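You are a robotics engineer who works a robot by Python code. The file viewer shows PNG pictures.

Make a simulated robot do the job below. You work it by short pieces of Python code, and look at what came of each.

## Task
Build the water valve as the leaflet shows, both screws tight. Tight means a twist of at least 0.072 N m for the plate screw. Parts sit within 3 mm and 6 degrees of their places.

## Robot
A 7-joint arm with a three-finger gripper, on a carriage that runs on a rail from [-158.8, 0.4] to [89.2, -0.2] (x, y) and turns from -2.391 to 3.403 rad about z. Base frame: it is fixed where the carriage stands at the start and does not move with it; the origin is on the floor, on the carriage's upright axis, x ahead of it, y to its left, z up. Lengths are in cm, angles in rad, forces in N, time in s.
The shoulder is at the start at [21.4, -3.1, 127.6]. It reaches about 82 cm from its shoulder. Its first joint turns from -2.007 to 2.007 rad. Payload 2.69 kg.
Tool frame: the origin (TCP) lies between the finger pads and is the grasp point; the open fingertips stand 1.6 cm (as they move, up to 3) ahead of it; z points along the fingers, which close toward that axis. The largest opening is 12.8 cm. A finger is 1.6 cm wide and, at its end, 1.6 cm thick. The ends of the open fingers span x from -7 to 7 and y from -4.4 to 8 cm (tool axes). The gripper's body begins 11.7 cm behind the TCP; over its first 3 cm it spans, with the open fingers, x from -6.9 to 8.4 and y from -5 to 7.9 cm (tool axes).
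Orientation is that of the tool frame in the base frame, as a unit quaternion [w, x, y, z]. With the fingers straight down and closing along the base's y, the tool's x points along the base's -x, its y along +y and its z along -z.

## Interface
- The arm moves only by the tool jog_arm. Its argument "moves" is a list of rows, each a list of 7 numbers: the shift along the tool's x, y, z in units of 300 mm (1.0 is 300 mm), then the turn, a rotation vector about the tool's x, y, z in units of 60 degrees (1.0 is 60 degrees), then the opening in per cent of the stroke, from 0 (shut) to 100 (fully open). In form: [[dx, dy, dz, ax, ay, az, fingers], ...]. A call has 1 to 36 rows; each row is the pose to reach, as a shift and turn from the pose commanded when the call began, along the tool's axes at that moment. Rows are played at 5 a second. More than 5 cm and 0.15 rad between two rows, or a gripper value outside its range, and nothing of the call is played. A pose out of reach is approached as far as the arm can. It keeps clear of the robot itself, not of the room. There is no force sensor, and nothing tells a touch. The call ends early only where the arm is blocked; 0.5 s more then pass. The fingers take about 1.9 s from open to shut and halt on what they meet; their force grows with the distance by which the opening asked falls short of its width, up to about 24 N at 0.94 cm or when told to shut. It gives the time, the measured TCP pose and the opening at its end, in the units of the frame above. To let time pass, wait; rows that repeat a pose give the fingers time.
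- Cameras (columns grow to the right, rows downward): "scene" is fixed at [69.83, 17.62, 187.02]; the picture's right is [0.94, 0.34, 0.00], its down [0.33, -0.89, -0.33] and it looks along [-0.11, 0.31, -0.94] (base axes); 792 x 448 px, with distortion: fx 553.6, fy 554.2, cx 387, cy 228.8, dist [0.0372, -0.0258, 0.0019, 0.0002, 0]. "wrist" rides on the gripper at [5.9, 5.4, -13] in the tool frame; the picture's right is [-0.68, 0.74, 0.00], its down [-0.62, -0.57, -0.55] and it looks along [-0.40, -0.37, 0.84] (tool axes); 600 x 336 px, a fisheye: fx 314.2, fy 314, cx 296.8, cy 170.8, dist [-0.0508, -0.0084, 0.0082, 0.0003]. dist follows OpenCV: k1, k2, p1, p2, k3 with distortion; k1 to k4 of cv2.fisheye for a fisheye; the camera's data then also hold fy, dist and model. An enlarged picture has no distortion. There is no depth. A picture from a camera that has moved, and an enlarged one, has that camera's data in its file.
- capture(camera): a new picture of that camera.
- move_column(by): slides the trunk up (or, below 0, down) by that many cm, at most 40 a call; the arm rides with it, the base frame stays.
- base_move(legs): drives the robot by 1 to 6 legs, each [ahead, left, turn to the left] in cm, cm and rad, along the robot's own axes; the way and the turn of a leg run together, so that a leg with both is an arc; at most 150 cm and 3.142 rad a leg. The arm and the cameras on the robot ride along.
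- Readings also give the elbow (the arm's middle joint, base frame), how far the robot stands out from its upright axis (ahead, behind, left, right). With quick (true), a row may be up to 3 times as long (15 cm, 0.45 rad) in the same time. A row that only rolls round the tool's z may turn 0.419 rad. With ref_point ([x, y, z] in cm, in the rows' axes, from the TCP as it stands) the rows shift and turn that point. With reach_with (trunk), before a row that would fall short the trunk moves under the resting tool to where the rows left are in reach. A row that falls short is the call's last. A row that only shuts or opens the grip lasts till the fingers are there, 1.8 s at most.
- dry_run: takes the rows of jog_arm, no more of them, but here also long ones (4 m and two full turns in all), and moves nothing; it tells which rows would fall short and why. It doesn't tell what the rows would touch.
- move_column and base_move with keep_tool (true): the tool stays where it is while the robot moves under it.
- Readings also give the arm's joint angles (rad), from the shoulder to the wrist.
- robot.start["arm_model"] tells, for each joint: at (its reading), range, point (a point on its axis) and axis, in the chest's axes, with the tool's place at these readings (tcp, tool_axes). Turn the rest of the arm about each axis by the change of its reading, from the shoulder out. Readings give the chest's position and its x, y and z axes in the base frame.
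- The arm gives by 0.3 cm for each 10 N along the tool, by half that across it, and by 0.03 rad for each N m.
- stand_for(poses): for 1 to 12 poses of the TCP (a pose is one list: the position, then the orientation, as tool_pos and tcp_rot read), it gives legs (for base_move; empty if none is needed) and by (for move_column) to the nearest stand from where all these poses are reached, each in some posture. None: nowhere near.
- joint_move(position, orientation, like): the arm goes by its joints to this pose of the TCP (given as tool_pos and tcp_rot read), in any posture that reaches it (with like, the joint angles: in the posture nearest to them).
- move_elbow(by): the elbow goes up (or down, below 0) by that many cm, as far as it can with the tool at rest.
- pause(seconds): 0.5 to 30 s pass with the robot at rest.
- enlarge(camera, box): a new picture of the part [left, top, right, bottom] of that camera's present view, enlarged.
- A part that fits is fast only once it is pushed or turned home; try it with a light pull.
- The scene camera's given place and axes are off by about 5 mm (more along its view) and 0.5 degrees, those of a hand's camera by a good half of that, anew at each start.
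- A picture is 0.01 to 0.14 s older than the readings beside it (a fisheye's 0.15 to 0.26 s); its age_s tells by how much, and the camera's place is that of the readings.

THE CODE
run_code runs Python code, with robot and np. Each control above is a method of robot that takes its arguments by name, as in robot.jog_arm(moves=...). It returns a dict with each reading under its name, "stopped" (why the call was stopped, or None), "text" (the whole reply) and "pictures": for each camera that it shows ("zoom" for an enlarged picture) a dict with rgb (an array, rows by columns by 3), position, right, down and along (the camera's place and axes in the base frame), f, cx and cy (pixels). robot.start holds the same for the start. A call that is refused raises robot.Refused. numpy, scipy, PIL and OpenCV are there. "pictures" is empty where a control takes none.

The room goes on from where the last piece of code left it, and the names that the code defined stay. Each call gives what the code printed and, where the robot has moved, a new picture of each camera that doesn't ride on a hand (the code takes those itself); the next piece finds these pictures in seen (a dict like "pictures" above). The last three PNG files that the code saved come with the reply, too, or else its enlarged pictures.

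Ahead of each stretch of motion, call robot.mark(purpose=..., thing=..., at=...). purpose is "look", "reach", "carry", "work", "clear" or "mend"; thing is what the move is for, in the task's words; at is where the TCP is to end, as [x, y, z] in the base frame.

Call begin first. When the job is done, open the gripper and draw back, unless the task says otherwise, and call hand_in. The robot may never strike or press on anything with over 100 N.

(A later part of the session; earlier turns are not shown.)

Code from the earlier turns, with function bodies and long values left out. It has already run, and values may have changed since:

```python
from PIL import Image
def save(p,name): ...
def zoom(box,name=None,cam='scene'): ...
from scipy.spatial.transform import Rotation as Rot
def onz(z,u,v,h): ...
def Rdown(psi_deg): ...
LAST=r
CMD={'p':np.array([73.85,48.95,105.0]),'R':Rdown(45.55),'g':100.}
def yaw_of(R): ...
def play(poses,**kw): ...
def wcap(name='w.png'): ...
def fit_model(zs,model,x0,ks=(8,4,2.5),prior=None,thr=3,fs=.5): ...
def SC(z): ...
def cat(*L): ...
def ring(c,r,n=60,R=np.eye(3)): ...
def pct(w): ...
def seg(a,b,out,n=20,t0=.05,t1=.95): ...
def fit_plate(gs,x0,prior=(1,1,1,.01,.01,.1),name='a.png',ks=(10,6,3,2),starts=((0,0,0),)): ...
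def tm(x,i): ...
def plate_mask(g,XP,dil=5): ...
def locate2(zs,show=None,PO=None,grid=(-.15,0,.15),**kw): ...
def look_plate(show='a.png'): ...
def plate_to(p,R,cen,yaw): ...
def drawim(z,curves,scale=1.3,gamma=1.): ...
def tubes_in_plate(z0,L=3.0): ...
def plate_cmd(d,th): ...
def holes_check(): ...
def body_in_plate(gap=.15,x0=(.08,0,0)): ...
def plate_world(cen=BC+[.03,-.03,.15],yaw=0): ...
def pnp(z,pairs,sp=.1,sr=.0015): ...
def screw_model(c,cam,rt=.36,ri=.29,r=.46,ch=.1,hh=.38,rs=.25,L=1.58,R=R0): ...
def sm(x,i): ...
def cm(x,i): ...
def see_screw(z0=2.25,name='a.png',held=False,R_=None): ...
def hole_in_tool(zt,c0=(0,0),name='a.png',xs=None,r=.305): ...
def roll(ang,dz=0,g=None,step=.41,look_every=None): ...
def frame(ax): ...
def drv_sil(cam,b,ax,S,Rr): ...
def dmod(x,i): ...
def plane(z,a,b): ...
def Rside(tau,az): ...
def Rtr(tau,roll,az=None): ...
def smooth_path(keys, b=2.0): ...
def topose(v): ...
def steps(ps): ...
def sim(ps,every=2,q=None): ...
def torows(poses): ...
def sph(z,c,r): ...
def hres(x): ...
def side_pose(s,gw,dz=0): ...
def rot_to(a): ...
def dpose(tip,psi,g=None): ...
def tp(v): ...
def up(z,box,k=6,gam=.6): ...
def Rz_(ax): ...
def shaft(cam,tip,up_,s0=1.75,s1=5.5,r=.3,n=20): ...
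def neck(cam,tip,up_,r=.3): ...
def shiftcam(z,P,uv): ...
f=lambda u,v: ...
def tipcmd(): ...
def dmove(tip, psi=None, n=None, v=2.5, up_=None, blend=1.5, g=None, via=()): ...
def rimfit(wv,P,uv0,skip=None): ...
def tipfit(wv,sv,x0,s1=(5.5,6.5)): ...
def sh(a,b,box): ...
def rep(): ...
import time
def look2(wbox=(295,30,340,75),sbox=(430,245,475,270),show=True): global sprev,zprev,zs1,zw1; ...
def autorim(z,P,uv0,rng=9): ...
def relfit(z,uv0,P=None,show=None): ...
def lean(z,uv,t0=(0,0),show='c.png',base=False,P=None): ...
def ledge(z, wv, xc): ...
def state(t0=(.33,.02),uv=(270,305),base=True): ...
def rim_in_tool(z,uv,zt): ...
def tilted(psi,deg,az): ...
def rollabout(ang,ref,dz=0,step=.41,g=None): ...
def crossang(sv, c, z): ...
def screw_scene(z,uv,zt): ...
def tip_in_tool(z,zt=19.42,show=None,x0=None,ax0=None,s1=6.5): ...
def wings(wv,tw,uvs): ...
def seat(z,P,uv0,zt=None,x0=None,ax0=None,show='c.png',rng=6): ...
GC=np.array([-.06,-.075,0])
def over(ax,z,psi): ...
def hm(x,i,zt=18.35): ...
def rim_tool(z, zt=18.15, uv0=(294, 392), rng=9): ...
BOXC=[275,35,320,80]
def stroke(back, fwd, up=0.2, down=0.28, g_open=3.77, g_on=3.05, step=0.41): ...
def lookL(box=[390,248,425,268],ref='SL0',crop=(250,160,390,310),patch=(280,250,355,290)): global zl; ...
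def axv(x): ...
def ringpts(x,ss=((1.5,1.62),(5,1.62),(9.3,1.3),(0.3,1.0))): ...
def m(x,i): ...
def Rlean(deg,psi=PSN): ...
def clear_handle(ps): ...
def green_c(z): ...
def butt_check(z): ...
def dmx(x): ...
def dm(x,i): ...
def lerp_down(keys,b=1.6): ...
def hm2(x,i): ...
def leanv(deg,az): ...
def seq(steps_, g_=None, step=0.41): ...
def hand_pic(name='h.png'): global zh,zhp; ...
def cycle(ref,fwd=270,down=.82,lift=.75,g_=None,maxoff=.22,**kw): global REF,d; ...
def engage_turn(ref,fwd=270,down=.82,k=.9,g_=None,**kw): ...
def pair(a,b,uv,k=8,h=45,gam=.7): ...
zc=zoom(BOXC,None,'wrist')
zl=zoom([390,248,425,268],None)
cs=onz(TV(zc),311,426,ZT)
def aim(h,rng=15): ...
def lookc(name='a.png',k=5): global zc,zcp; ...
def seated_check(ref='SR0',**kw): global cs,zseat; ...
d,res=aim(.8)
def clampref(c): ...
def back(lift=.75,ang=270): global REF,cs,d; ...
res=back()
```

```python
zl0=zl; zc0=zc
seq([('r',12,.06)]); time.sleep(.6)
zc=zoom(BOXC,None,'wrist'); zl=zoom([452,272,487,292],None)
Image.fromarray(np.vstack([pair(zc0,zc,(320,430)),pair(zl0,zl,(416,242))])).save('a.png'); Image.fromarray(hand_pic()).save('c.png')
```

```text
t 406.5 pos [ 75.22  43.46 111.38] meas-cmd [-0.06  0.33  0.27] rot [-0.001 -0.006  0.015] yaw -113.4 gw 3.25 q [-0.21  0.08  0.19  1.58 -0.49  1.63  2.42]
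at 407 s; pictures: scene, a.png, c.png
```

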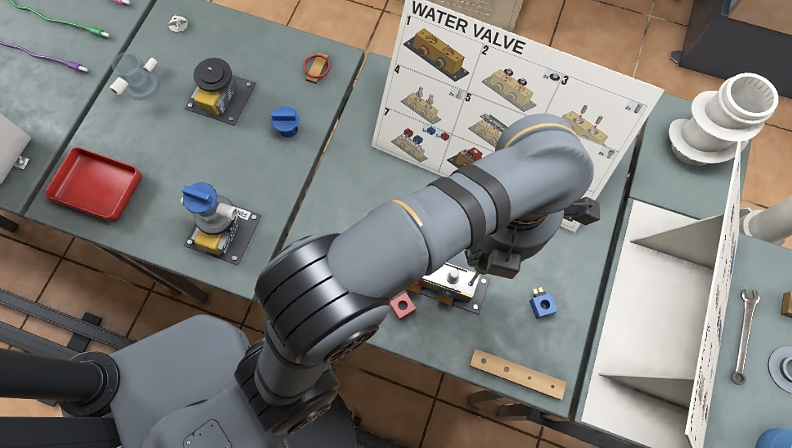

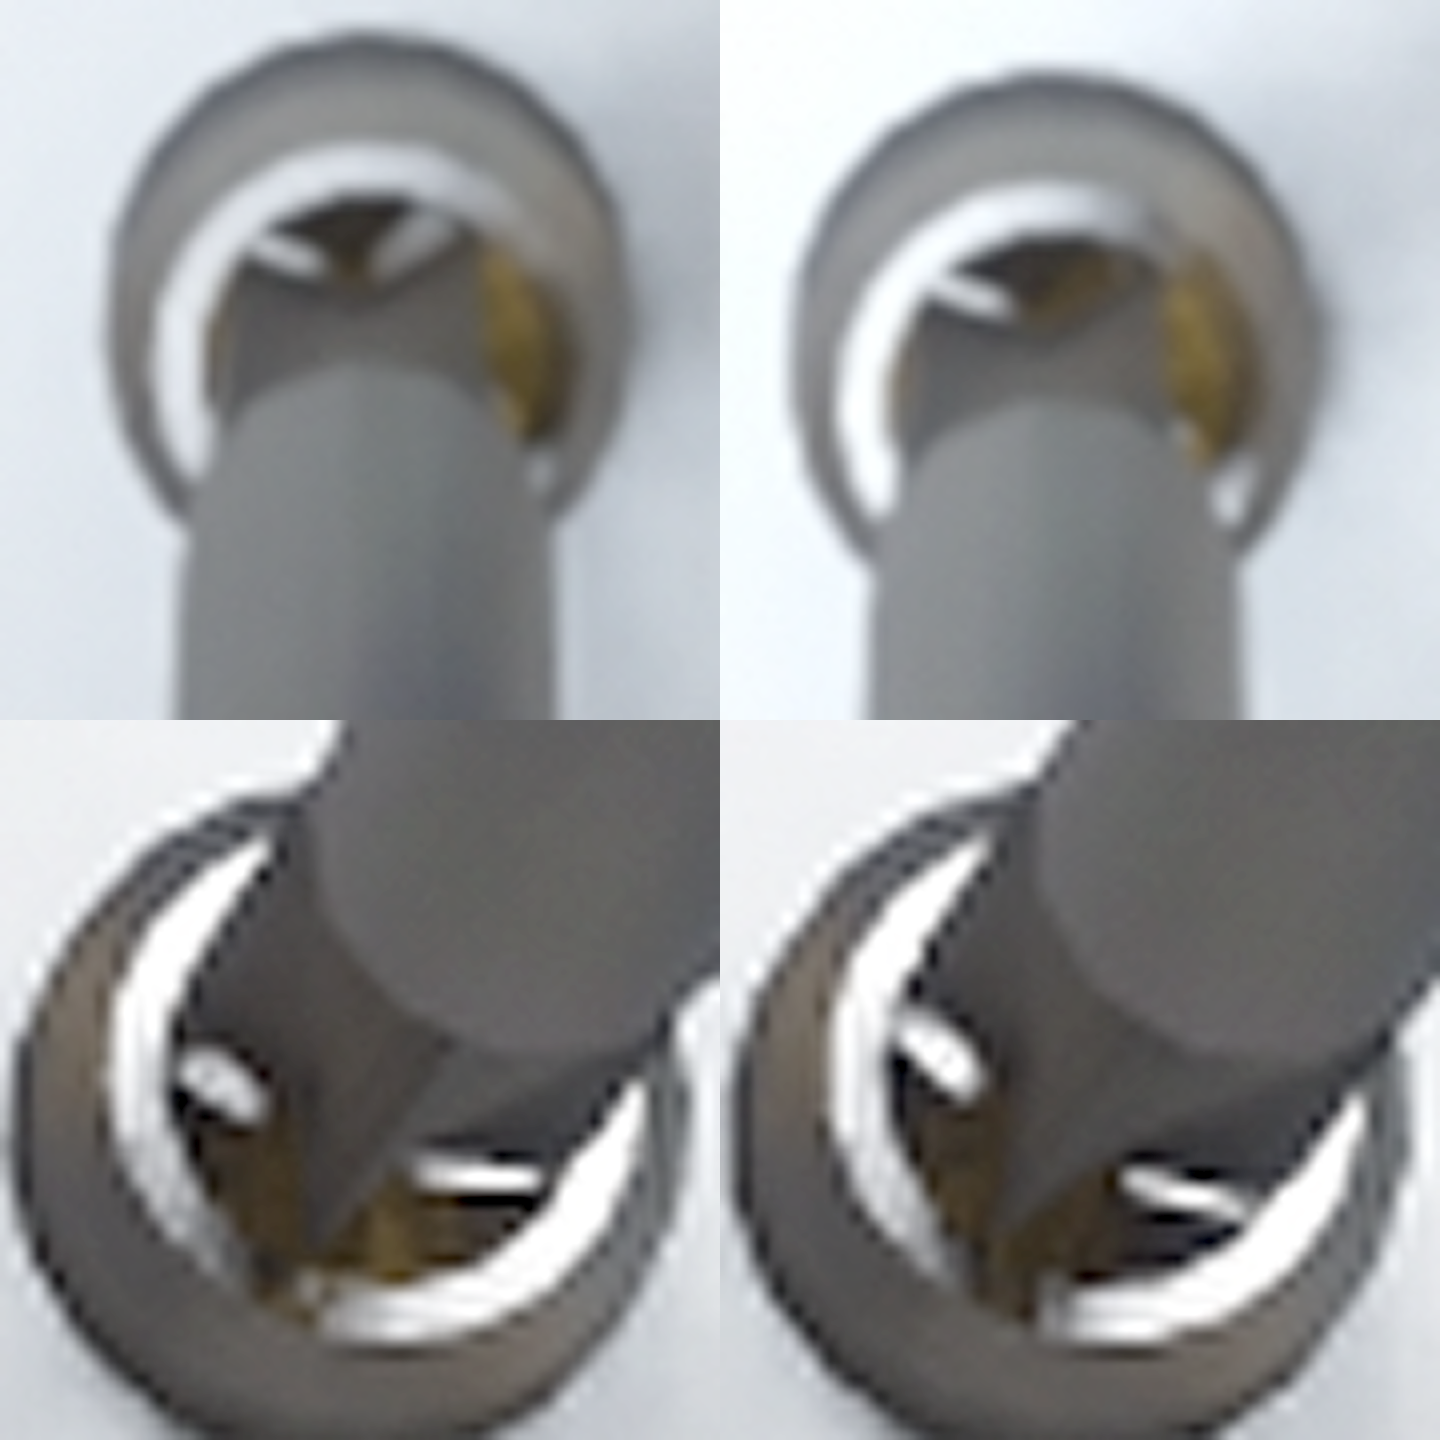

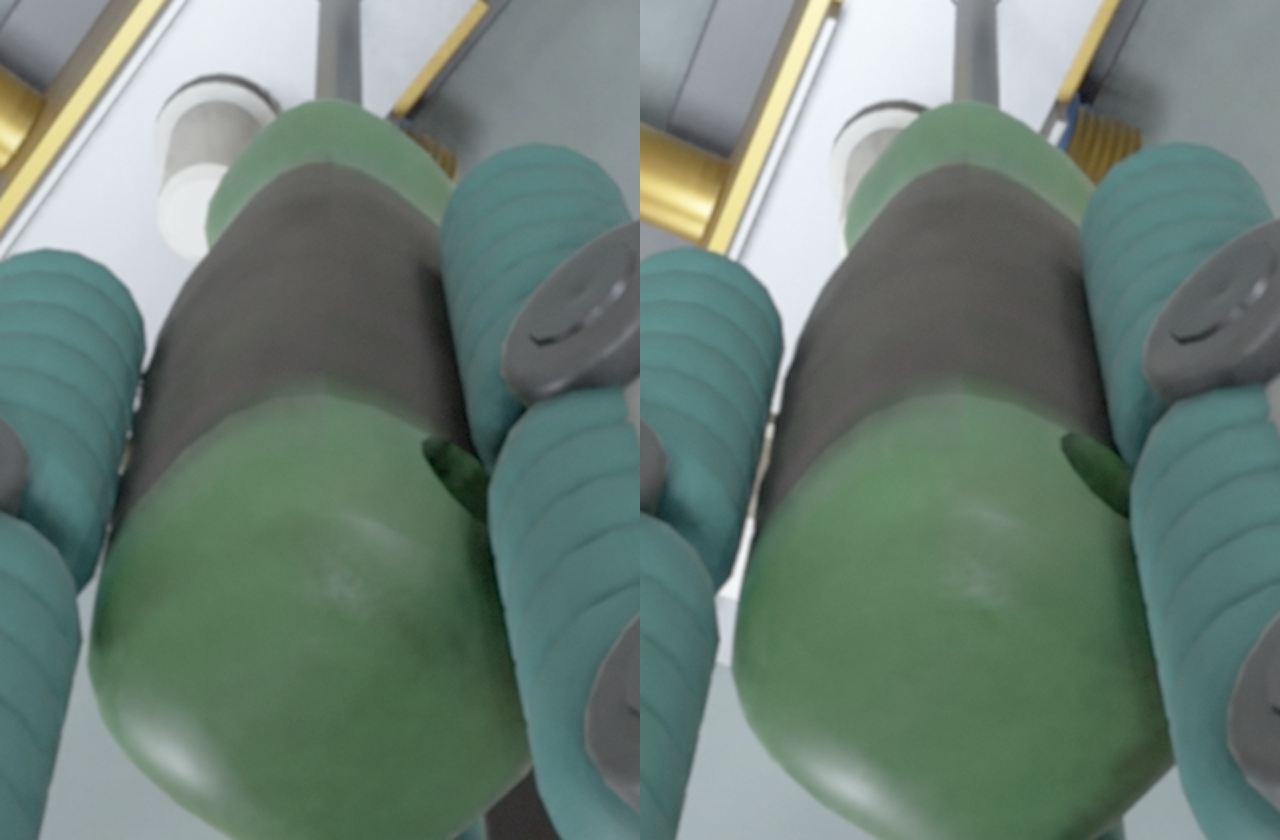

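```python
zl0=zl; zc0=zc
seq([('r',14,.06)]); time.sleep(.6)
zc=zoom(BOXC,None,'wrist'); zl=zoom([452,272,487,292],None)
Image.fromarray(np.vstack([pair(zc0,zc,(318,434)),pair(zl0,zl,(416,242))])).save('a.png'); Image.fromarray(hand_pic()).save('c.png')
```

```text
t 408.0 pos [ 75.37  43.26 111.35] meas-cmd [-0.    0.2   0.24] rot [ 0.003 -0.005  0.013] yaw -127.5 gw 3.25 q [-0.24  0.14  0.19  1.59 -0.49  1.62  2.64]
at 408 s; pictures: scene, a.png, c.png
```

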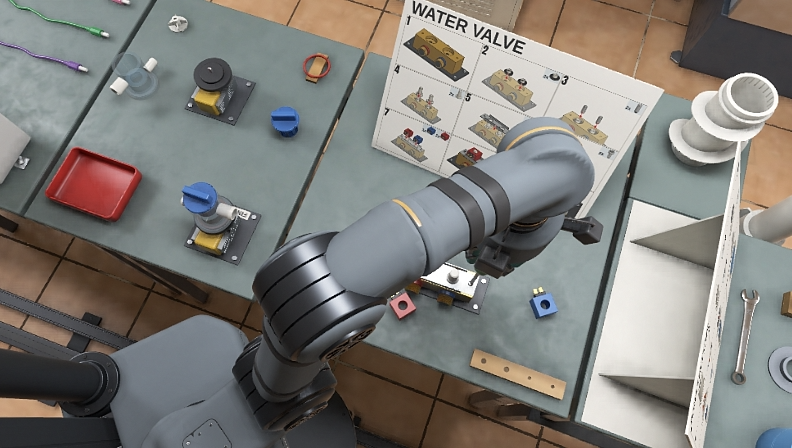

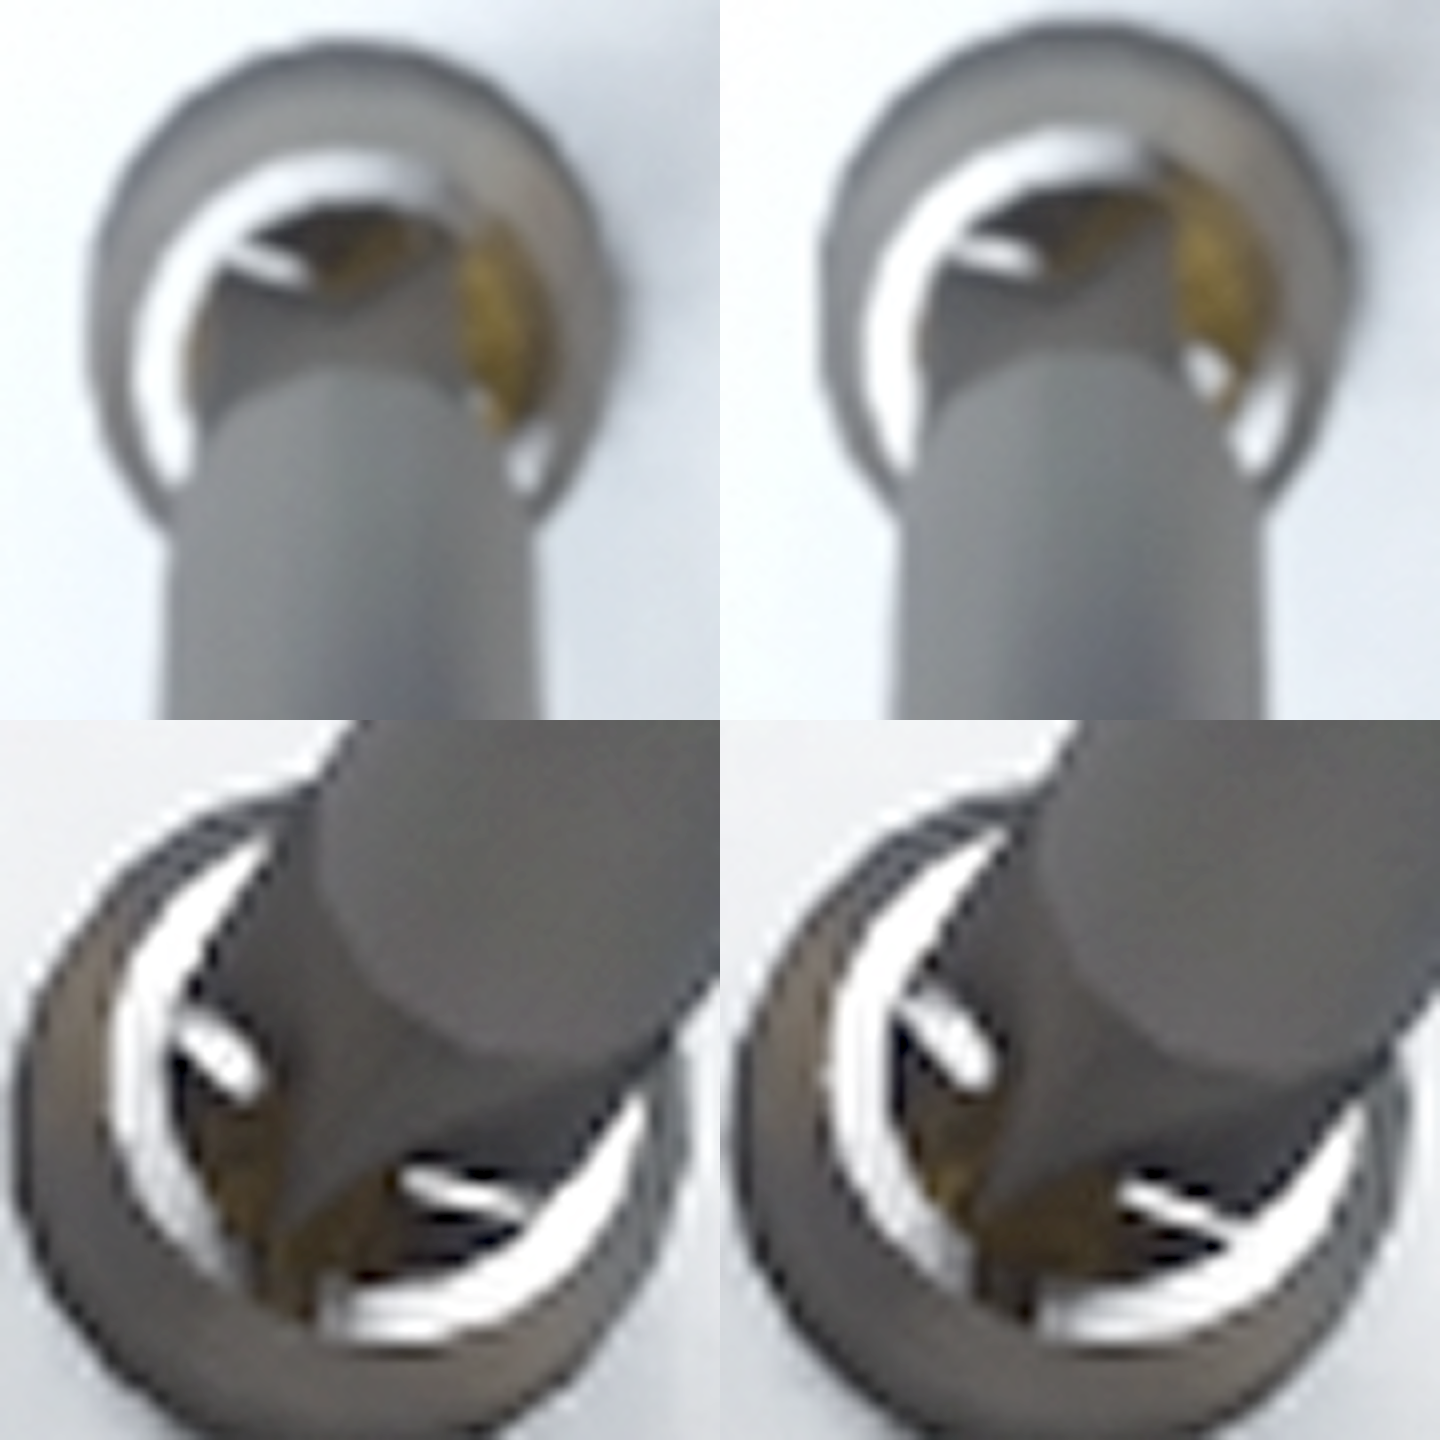

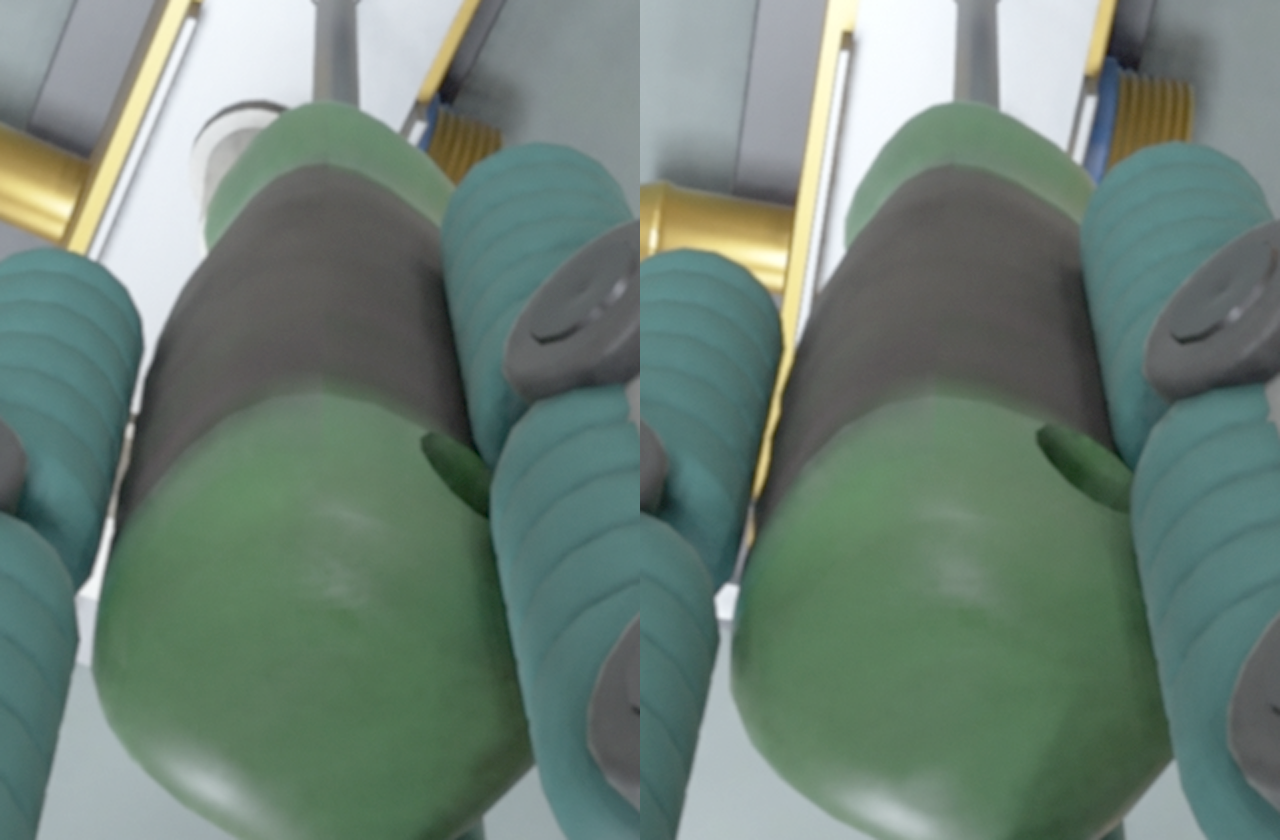

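```python
TT=np.array([-.58,-.09,17.95]); p0=CMD['p'].copy(); r0=270-yaw_of(CMD['R']); g=CMD['g']; print(r0)
RL=Rside(10.5,1.8); pL=np.array([95.5,56.15,88.55])-RL@TT; print(pL)
keys=[(0,np.r_[p0,90,r0,g,0]),(1,np.r_[p0+[0,0,.3],90,r0-1.5,g,0]),(1.5,np.r_[p0+[0,0,1.5],90,r0-4,g,0]),(4,np.r_[p0+[0,.8,5],89,r0-36,g,0]),(15,np.r_[75,48,116,70,238,g,0]),(17,np.r_[75.5,52,109.5,36,100,g,0]),(11,np.r_[76.8,55.2,99.5,12,10,g,1.8]),(3,np.r_[pL+[0,0,1.3],10.5,0,g,1.8]),(2.5,np.r_[pL+[0,0,.12],10.5,0,g,1.8])]
ps=[topose(v) for v in smooth_path(keys,1.6)]; print(len(ps),steps(ps)); print([tuple((p+R@TT).round(1).tolist()) for p,R,_ in ps[::3]]); sim(ps,6)
if steps(ps)[1]<.15:
    robot.mark(purpose='carry',thing='screwdriver (back to its place)',at=[float(a) for a in pL]); play(ps[:28]); play(ps[28:]); time.sleep(.6)
    w=wcap('w.png'); zs=zoom([470,190,620,275],'zs.png')
```

```text
398.30000000000007
[77.857 56.176 91.91 ]
57 (np.float64(2.12167610940259), 0.14821012579644788)
[(74.9, 42.7, 93.3), (75.1, 42.7, 95.2), (75.5, 43.2, 97.8), (76.8, 44.0, 98.2), (78.1, 44.9, 98.3), (79.4, 45.9, 98.6), (80.5, 47.0, 98.9), (81.5, 48.1, 99.2), (83.1, 49.0, 99.0), (84.6, 49.8, 98.6), (86.0, 50.6, 98.4), (87.4, 51.2, 98.3), (88.6, 51.8, 98.3), (89.9, 52.3, 98.3), (91.4, 53.0, 97.3), (92.7, 53.8, 96.5), (93.8, 54.7, 95.9), (94.9, 55.6, 93.0), (95.5, 56.2, 89.2)]
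0 [ 75.4  43.1 111.2] [-0.24  0.14  0.19  1.62 -0.47  1.59  2.65] 0.0 elbow [ 61.  25. 141.] wrist [ 75.  43. 139.] cam [ 83.  44. 124.]
6 [ 75.4  43.8 115.7] [-0.16 -0.01  0.2   1.41 -0.59  1.84  2.04] 0.0 elbow [ 61.  25. 141.] wrist [ 75.  44. 144.] cam [ 81.  49. 129.]
12 [ 75.2  45.4 116.1] [-0.12 -0.19  0.18  1.43 -0.67  1.76  1.37] 0.0 elbow [ 61.  24. 141.] wrist [ 71.  45. 144.] cam [ 73.  53. 129.]
18 [ 75.1  47.1 116. ] [-0.1  -0.35  0.19  1.46 -0.77  1.69  0.7 ] 0.0 elbow [ 60.  25. 141.] wrist [ 68.  47. 143.] cam [ 66.  52. 127.]
24 [ 75.1  48.6 115. ] [-0.1  -0.49  0.2   1.56 -0.91  1.58  0.09] 0.0 elbow [ 59.  25. 141.] wrist [ 63.  49. 140.] cam [ 62.  47. 124.]
30 [ 75.2  50.  112.8] [-0.13 -0.6   0.24  1.72 -1.11  1.46 -0.41] 0.0 elbow [ 57.  27. 141.] wrist [ 58.  50. 135.] cam [ 64.  43. 121.]
36 [ 75.4  51.4 110.5] [-0.18 -0.64  0.35  1.84 -1.35  1.44 -0.93] 0.0 elbow [ 55.  30. 140.] wrist [ 54.  51. 129.] cam [ 67.  44. 121.]
42 [ 75.9  53.  106.4] [-0.25 -0.63  0.56  1.94 -1.61  1.46 -1.42] 0.0 elbow [ 53.  36. 136.] wrist [ 51.  53. 120.] cam [ 68.  50. 119.]
48 [ 76.6  54.7 101. ] [-0.35 -0.53  0.88  1.91 -1.87  1.6  -1.99] 0.0 elbow [ 51.  43. 129.] wrist [ 50.  54. 109.] cam [ 66.  58. 111.]
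54 [77.9 56.2 92.6] [-0.41 -0.44  1.24  1.7  -2.    1.68 -2.29] 0.0 elbow [ 51.  47. 120.] wrist [50. 55. 98.] cam [ 66.  62. 100.]
56 [77.9 56.2 92. ] [-0.41 -0.44  1.26  1.69 -2.    1.68 -2.28] 0.0 elbow [ 51.  47. 119.] wrist [50. 55. 97.] cam [ 66.  62. 100.]
t 413.9 pos [ 74.91  49.5  113.89] meas-cmd [-0.25  0.21 -0.01] rot [-0.003 -0.003  0.001] yaw 78.6 gw 3.25 q [-0.11 -0.56  0.22  1.6  -1.02  1.55 -0.18]  
t 420.0 pos [77.82 56.25 92.01] meas-cmd [-0.04  0.07 -0.02] rot [ 0.004 -0.004  0.003] yaw -88.0 gw 3.25 q [-0.41 -0.43  1.24  1.7  -2.01  1.68 -2.28]
at 420 s; pictures: scene, w.png, zs.png
```

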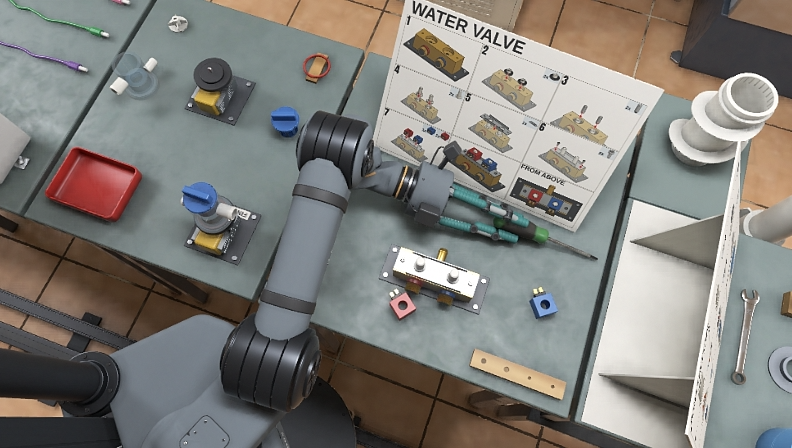

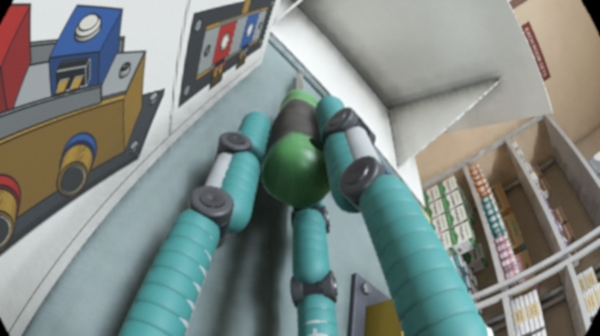

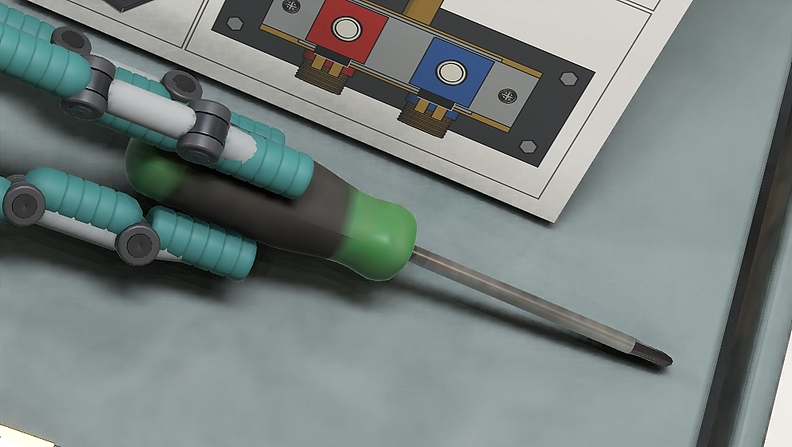

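```python
import time
p=robot.capture(camera='scene')['pictures']['scene']; save(p,'s.png')
z=zoom([430,170,660,300],'z1.png')
w=wcap('w.png')
```

```text
at 420 s; pictures: s.png, z1.png, w.png
```

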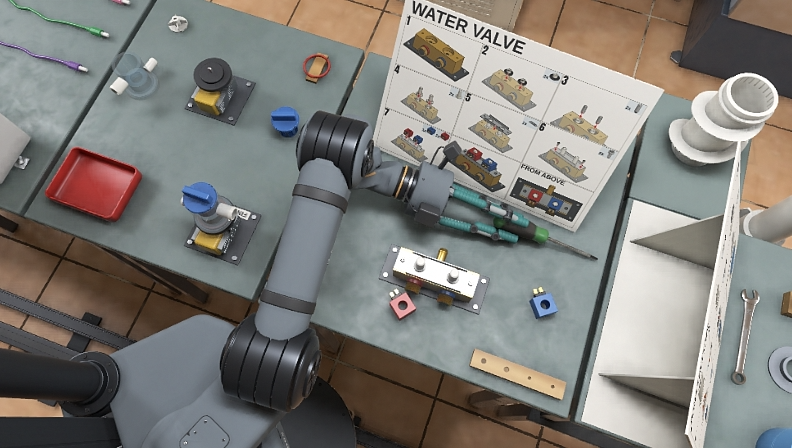

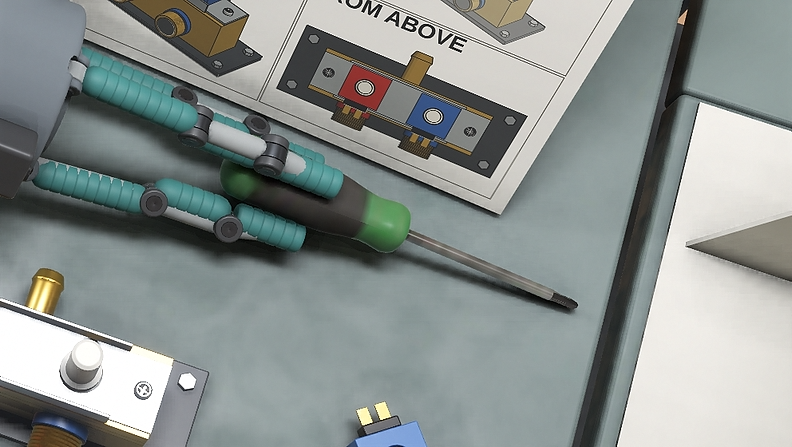

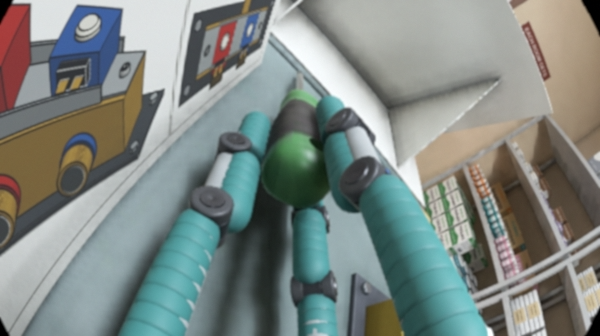

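```python
robot.mark(purpose='carry',thing='screwdriver',at=[77.86,56.18,91.2])
x0,y0=CMD['p'][:2]
keys=[(0,[x0,y0,92.03,10.5,0,pct(2.75),1.8]),
      (3,[x0,y0,92.0,10.6,0,pct(3.6),1.8]),
      (6,[x0,y0,91.17,13.8,0,pct(3.95),1.8]),
      (3,[x0,y0,91.2,13.8,0,pct(4.3),1.8]),
      (3,[x0,y0,91.42,13.8,0,pct(4.9),1.8])]
ps=[topose(v) for v in smooth_path(keys,1.5)]
print(len(ps),steps(ps))
r=play(ps)
time.sleep(.6)
w=wcap('w.png'); z=zoom([430,170,660,300],'z1.png')
```

```text
17 (np.float64(0.13426470588237294), 0.009034645539735391)
t 423.6 pos [77.74 56.28 91.35] meas-cmd [-0.12  0.1  -0.07] rot [-0.002 -0.     0.005] yaw -87.9 gw 4.84 q [-0.4  -0.43  1.21  1.72 -1.97  1.6  -2.27]
at 424 s; pictures: scene, w.png, z1.png
```

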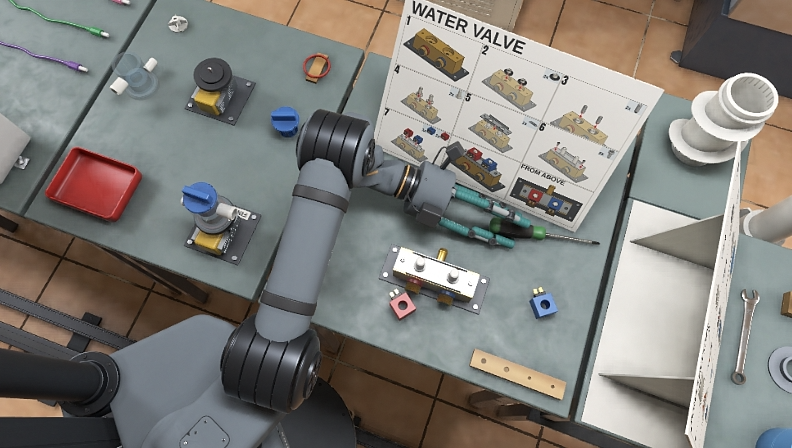

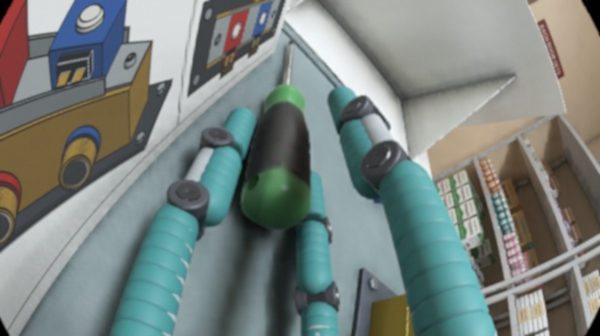

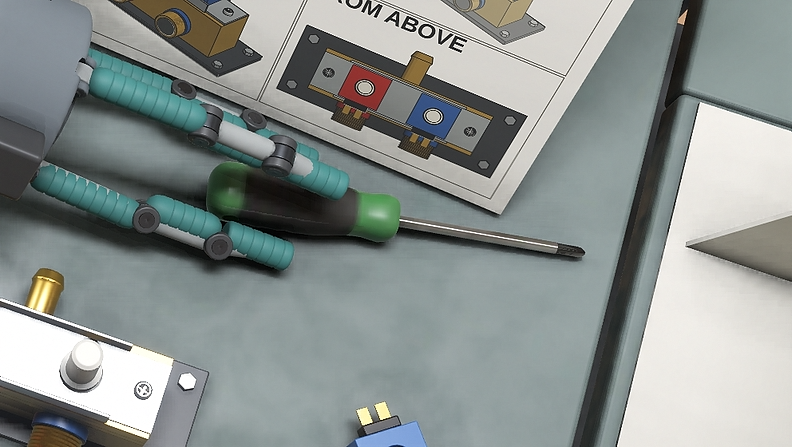

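```python
zz=SC(z)
tip=onz(zz,584,254,88.64); butt=onz(zz,207,186,89.84)
print(tip.round(2),butt.round(2),np.degrees(np.arctan2(*(tip-butt)[[1,0]])),np.linalg.norm(tip-butt), (tip+butt)/2-np.array([85.19,56.07,89.24]))
z2=zoom([480,200,610,274],'z2.png')
print(np.abs(zoom([430,170,660,300])['rgb'].astype(int)-z['rgb']).mean())
Image.fromarray(up(w,[180,20,420,290],4,.8)).save('w2.png')
```

```text
[95.25 59.47 88.64] [75.09 55.74 89.84] 10.49238887907421 20.545141308089864 [-0.019  1.533  0.   ]
0.8114195647752694
at 424 s; pictures: z2.png, w2.png
```

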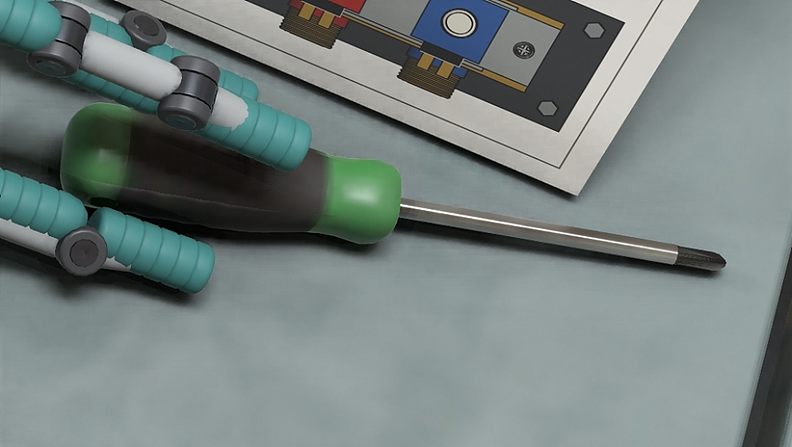

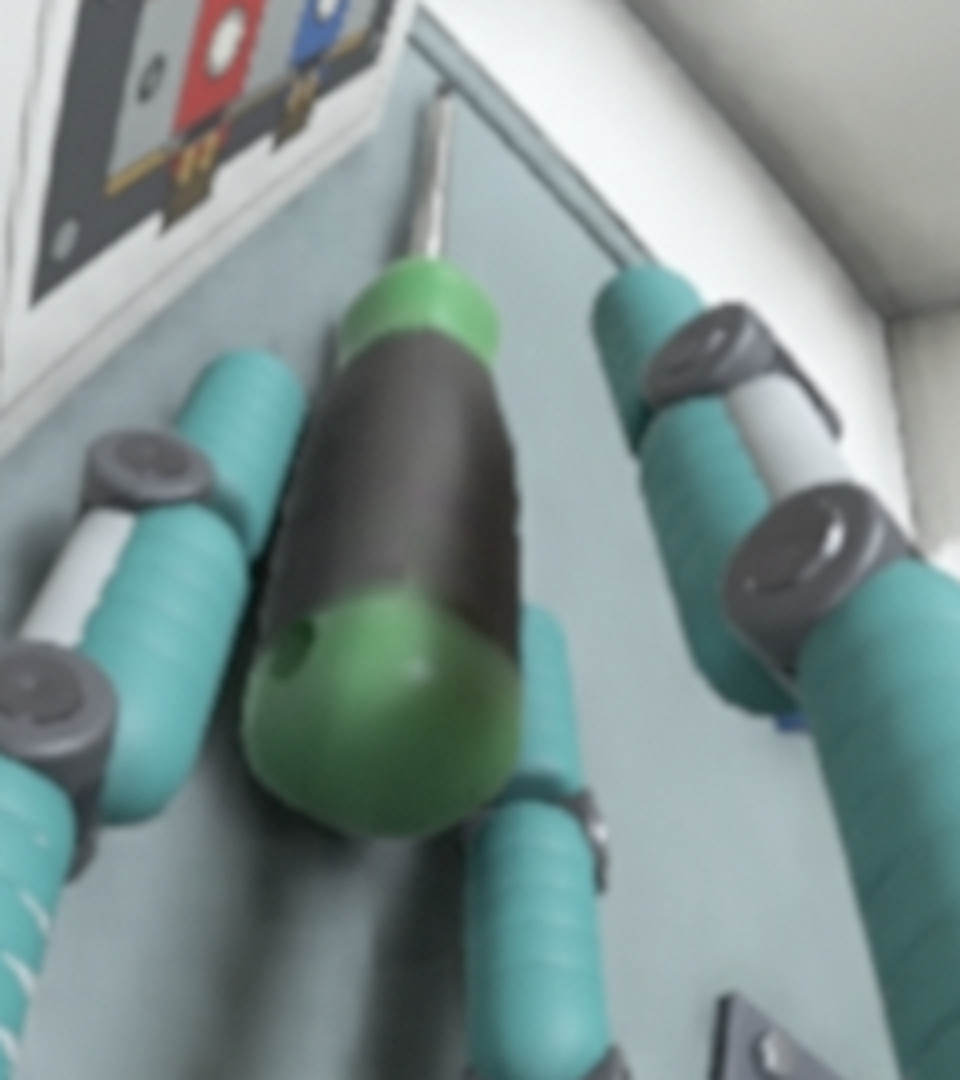

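```python
Zr=zoom([362,280,442,325],'zr.png'); Zb=zoom([503,280,583,325],'zb.png'); Zv=zoom([375,235,500,306],'zv.png')
print(Zr['f'],Zb['f'],Zr['rgb'].shape)
```

```text
5485.4 5507.5 (447, 792, 3)
at 424 s; pictures: zr.png, zb.png, zv.png
```

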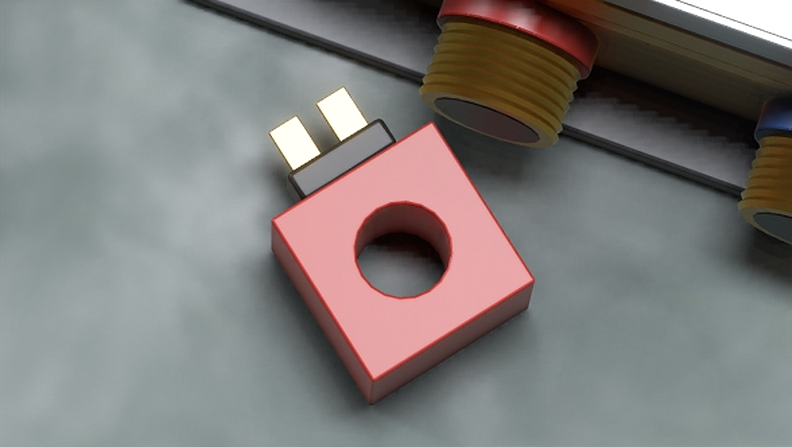

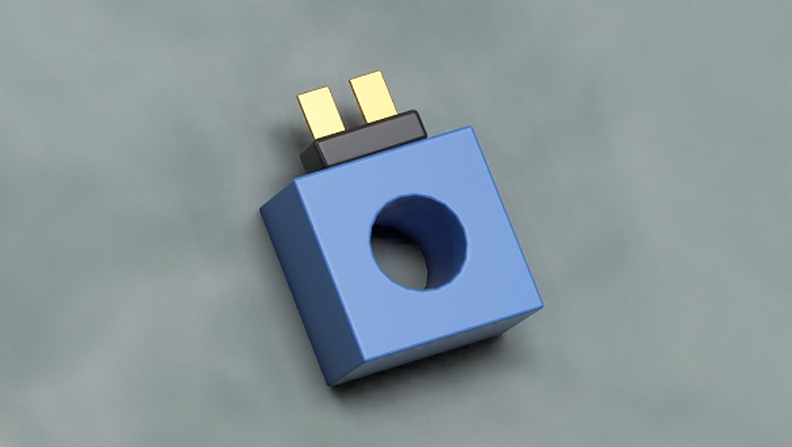

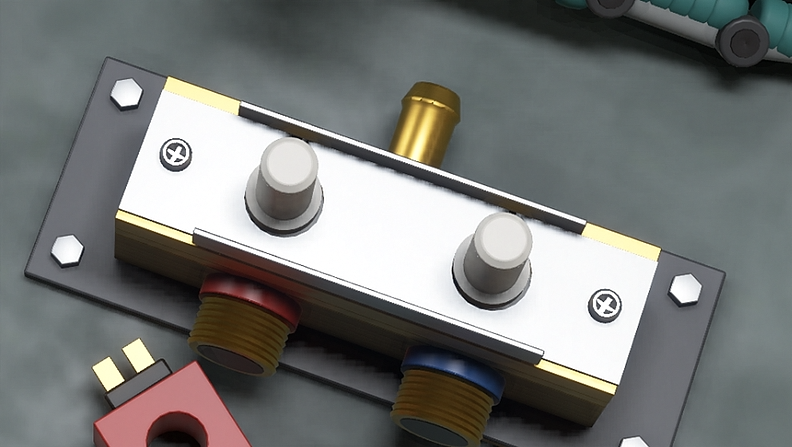

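```python
def Rz(d): return Rot.from_euler('z',d,degrees=True).as_matrix()
def coil_model(c,az,a,b,rb,Rm=None):
    # a: half length along the terminal direction, b: half width
    R=Rz(az) if Rm is None else Rm
    c=np.array(c,float); ex,ey=R[:,0],R[:,1]
    L=[seg(c+a*ex+b*ey,c+a*ex-b*ey,ex),seg(c-a*ex+b*ey,c-a*ex-b*ey,-ex),seg(c+a*ex+b*ey,c-a*ex+b*ey,ey),seg(c+a*ex-b*ey,c-a*ex-b*ey,-ey),ring(c,rb,40,R)]
    return cat(*L)
sr,sb=SC(Zr),SC(Zb)
for nm,s,cs,bs in (('red',sr,[(272,220),(433,123),(534,281),(373,379)],[(272,247),(371,404),(528,307)]),('blue',sb,[(294,180),(472,126),(543,306),(365,361)],[(259,209),(330,387),(508,333)])):
    P=np.array([onz(s,u,v,90.67) for u,v in cs]); c=P.mean(0)
    e=(P[0]+P[1]-P[2]-P[3])/2; az=np.degrees(np.arctan2(e[1],e[0]))
    print(nm,P.round(2),c.round(2),az,np.linalg.norm(e),np.linalg.norm((P[0]+P[3]-P[1]-P[2])/2))
    B=np.array([onz(s,u,v,88.2) for u,v in bs]); print('bottom',B.round(2))
    x,sd,res,D=fit_model([s],lambda x,i:coil_model(np.r_[x[:2],90.67],*x[2:]),[c[0],c[1],az,1.7,1.7,.85],ks=(6,4,2.5))
    print(x.round(3),res)
    globals()['X'+nm]=x
# heights
print('blue block top corners etc.')
for h in (90.67,90.4,90.1,89.8,89.5):
    R=Rz(Xblue[2]); c=np.r_[Xblue[:2],0]
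    print(h,[ (R.T@(onz(sb,u,v,h)-c))[:2].round(2).tolist() for u,v in [(315,140),(415,110),(326,167),(427,137),(297,95),(328,86),(349,79),(380,70)]])
for h in (90.67,90.4,90.1,89.8,89.5):
    R=Rz(Xred[2]); c=np.r_[Xred[:2],0]
    print(h,[ (R.T@(onz(sr,u,v,h)-c))[:2].round(2).tolist() for u,v in [(288,175),(381,118),(303,198),(396,141),(268,132),(297,116),(316,103),(344,86)]])
zl=zoom([390,248,425,268],'zl.png'); zr_=zoom([452,272,487,292],'zr.png')
```

```text
red [[62.85 35.55 90.67]
 [64.94 38.17 90.67]
 [67.55 36.12 90.67]
 [65.48 33.52 90.67]] [65.21 35.84 90.67] 142.0674414709006 3.319888116373046 3.3379464562676664
bottom [[62.86 35.56 88.2 ]
 [65.5  33.5  88.2 ]
 [67.57 36.12 88.2 ]]
[ 65.194  35.853 141.974   1.656   1.655   0.867] 0.11327844924361777
blue [[86.05 44.89 90.67]
 [88.75 46.91 90.67]
 [90.73 44.23 90.67]
 [88.06 42.22 90.67]] [88.4  44.56 90.67] 126.74840530505149 3.3387219316168 3.3546786010408822
bottom [[86.03 44.86 88.2 ]
 [88.08 42.19 88.2 ]
 [90.82 44.23 88.2 ]]
[ 88.377  44.568 126.883   1.676   1.663   0.855] 0.19085719210373853
blue block top corners etc.
90.67 [[2.21, 1.05], [2.21, -0.84], [1.71, 1.04], [1.69, -0.86], [3.06, 1.06], [3.05, 0.47], [3.06, 0.07], [3.06, -0.52]]
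90.4 [[2.25, 0.96], [2.24, -0.93], [1.74, 0.96], [1.73, -0.96], [3.1, 0.97], [3.09, 0.38], [3.1, -0.02], [3.1, -0.61]]
90.1 [[2.29, 0.87], [2.28, -1.04], [1.78, 0.86], [1.76, -1.06], [3.14, 0.87], [3.13, 0.28], [3.14, -0.12], [3.14, -0.71]]
89.8 [[2.32, 0.77], [2.32, -1.14], [1.81, 0.77], [1.8, -1.16], [3.18, 0.78], [3.17, 0.19], [3.18, -0.22], [3.18, -0.81]]
89.5 [[2.36, 0.68], [2.36, -1.24], [1.85, 0.67], [1.84, -1.26], [3.22, 0.68], [3.21, 0.09], [3.23, -0.32], [3.22, -0.91]]
90.67 [[2.19, 1.01], [2.19, -0.94], [1.7, 1.0], [1.7, -0.94], [3.04, 0.9], [3.01, 0.31], [3.03, -0.1], [3.03, -0.69]]
90.4 [[2.24, 0.98], [2.24, -0.97], [1.75, 0.97], [1.75, -0.98], [3.09, 0.87], [3.06, 0.28], [3.08, -0.13], [3.08, -0.72]]
90.1 [[2.29, 0.95], [2.29, -1.01], [1.8, 0.94], [1.8, -1.02], [3.14, 0.84], [3.11, 0.24], [3.14, -0.17], [3.13, -0.76]]
89.8 [[2.34, 0.91], [2.34, -1.05], [1.85, 0.9], [1.85, -1.06], [3.2, 0.8], [3.17, 0.21], [3.19, -0.21], [3.19, -0.8]]
89.5 [[2.4, 0.88], [2.4, -1.09], [1.9, 0.87], [1.9, -1.1], [3.25, 0.77], [3.22, 0.17], [3.25, -0.25], [3.24, -0.84]]
at 424 s; pictures: zl.png, zr.png
```

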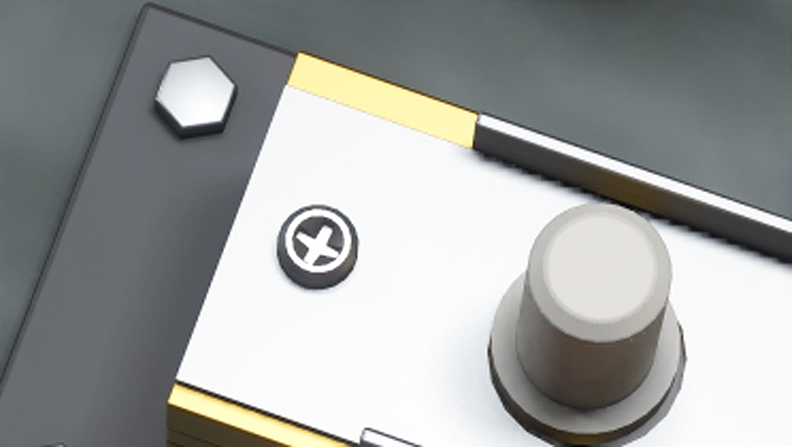

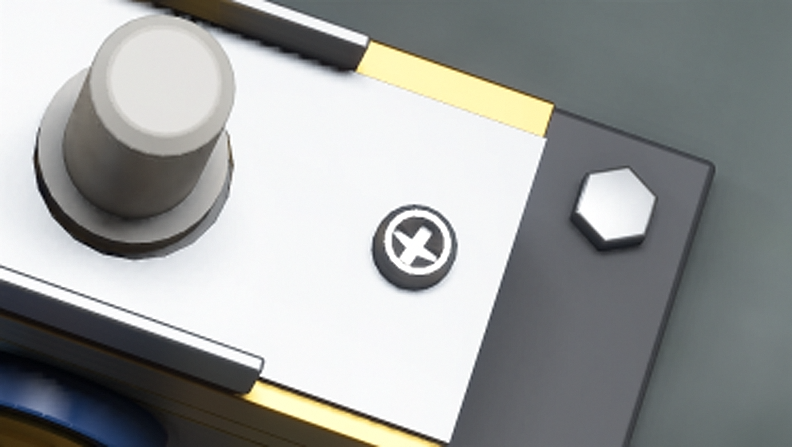

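```python
print('left',screw_scene(zl,(318,240),93.63)); print('right',screw_scene(zr_,(417,241),93.63))
# red port end
def portm(x,i):
    Rm=np.array([[1,0,0],[0,0,-1],[0,1,0.]])
    t=np.radians(np.linspace(-170,-10,40)); P=np.c_[x[0]+x[2]*np.cos(t),np.full(40,x[1]),90.3+x[2]*np.sin(t)]; O=np.c_[x[0]+(x[2]+.03)*np.cos(t),np.full(40,x[1]),90.3+(x[2]+.03)*np.sin(t)]
    return P,O
print([onz(sr,u,v,90.3).round(2) for u,v in [(420,92),(558,134),(434,103),(541,141),(488,122)]])
def grasp_pose(c,az,s,z):
    psi=az-150.; R=Rdown(psi); e=np.array([np.cos(np.radians(az)),np.sin(np.radians(az)),0])
    g=np.r_[c[:2],z]-(1.42+s)*e
    return g-R@np.r_[GC[:2],0],psi
pb,psib=grasp_pose(Xblue,126.85,0,91.75); print(pb,psib)
print(np.allclose(Rtr(90,270-psib,0),Rdown(psib)))
x0,y0,z0=CMD['p']
g1=pct(5.5)
keys=[(0,[x0,y0,z0,13.8,0,CMD['g'],1.8]),
      (3,[x0,y0,z0+1.3,13.8,0,g1,1.8]),
      (3,[x0,y0,z0+4.5,18,0,g1,1.8]),
      (6,[x0+1.2,y0-1.5,100.,42,38,g1,1.2]),
      (10,[x0+4.5,y0-5.5,102.5,74,112,g1,.5]),
      (10,[x0+8.2,y0-9.6,101.,88,195,g1,0]),
      (12,[pb[0],pb[1],96.0,90,270-psib,g1,0])]
ps=[topose(v) for v in smooth_path(keys,2.)]
print(len(ps),steps(ps)); q=sim(ps,3)
print(robot.dry_run(moves=torows(ps[:36]))['text'])
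```

```text
left (array([62.583, 42.859]), 0.13830312261698743, (np.float64(-9.393294830283175), np.float64(46.24861728645408)))
right (array([74.994, 42.874]), 0.132234244444085, (np.float64(-16.327629086651918), np.float64(43.44760786688835)))
[array([64.52, 38.71, 90.3 ]), array([67.08, 38.83, 90.3 ]), array([64.82, 38.6 , 90.3 ]), array([66.84, 38.61, 90.3 ]), array([65.84, 38.61, 90.3 ])]
[89.203 43.524 91.75 ] -23.150000000000006
True
46 (np.float64(1.0666666666666487), 0.14776350323827342)
0 [77.9 56.2 91.5] [-0.41 -0.43  1.22  1.71 -1.97  1.6  -2.26] 0.0 elbow [ 51.  47. 120.] wrist [51. 55. 98.] cam [ 66.  62. 100.]
3 [77.9 56.2 92.9] [-0.4  -0.43  1.17  1.74 -1.96  1.59 -2.28] 0.0 elbow [ 51.  47. 122.] wrist [ 51.  55. 100.] cam [ 66.  62. 101.]
6 [77.9 56.1 95.8] [-0.39 -0.44  1.01  1.83 -1.89  1.5  -2.3 ] 0.0 elbow [ 52.  45. 126.] wrist [ 51.  55. 105.] cam [ 67.  62. 105.]
9 [78.5 55.4 98. ] [-0.32 -0.46  0.8   1.89 -1.7   1.29 -2.12] 0.0 elbow [ 54.  41. 131.] wrist [ 54.  55. 112.] cam [ 71.  59. 110.]
12 [79.1 54.6 99.9] [-0.26 -0.43  0.62  1.87 -1.45  1.11 -2.03] 0.0 elbow [ 57.  37. 135.] wrist [ 58.  54. 119.] cam [ 75.  56. 114.]
15 [ 80.   53.5 100.8] [-0.2  -0.39  0.53  1.83 -1.19  1.01 -1.92] 0.0 elbow [ 59.  35. 137.] wrist [ 63.  53. 123.] cam [ 78.  52. 116.]
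18 [ 81.   52.3 101.5] [-0.14 -0.34  0.48  1.76 -0.92  1.   -1.86] 0.0 elbow [ 61.  32. 138.] wrist [ 68.  52. 126.] cam [ 81.  48. 116.]
21 [ 82.   51.1 102.2] [-0.08 -0.27  0.47  1.64 -0.67  1.08 -1.82] 0.0 elbow [ 64.  31. 138.] wrist [ 73.  51. 129.] cam [ 82.  44. 116.]
24 [ 83.1  49.9 102.2] [-0.06 -0.19  0.49  1.58 -0.55  1.14 -1.61] 0.0 elbow [ 66.  31. 137.] wrist [ 77.  50. 129.] cam [ 81.  42. 115.]
27 [ 84.2  48.6 101.8] [-0.06 -0.11  0.51  1.54 -0.48  1.18 -1.32] 0.0 elbow [ 67.  30. 137.] wrist [ 80.  49. 129.] cam [ 80.  41. 114.]
30 [ 85.3  47.4 101.3] [-0.06 -0.03  0.55  1.49 -0.42  1.24 -1.02] 0.0 elbow [ 69.  30. 136.] wrist [ 83.  47. 129.] cam [ 79.  41. 114.]
33 [ 86.3  46.3 100.6] [-0.08  0.05  0.58  1.45 -0.38  1.28 -0.69] 0.0 elbow [ 70.  30. 136.] wrist [ 85.  46. 129.] cam [ 79.  43. 113.]
36 [87.1 45.6 99.3] [-0.12  0.14  0.6   1.46 -0.36  1.24 -0.3 ] 0.0 elbow [ 71.  30. 135.] wrist [ 86.  46. 127.] cam [ 79.  45. 112.]
39 [87.9 44.8 98.1] [-0.16  0.23  0.63  1.47 -0.34  1.21  0.09] 0.0 elbow [ 71.  30. 135.] wrist [ 87.  45. 126.] cam [ 80.  48. 111.]
42 [88.7 44.  96.8] [-0.2   0.31  0.67  1.46 -0.33  1.19  0.48] 0.0 elbow [ 72.  30. 134.] wrist [ 89.  44. 125.] cam [ 83.  50. 110.]
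45 [89.2 43.5 96. ] [-0.23  0.37  0.69  1.45 -0.32  1.18  0.73] 0.0 elbow [ 72.  30. 134.] wrist [ 89.  44. 124.] cam [ 86.  51. 109.]
every row is in reach
at 424 s; pictures: scene
```

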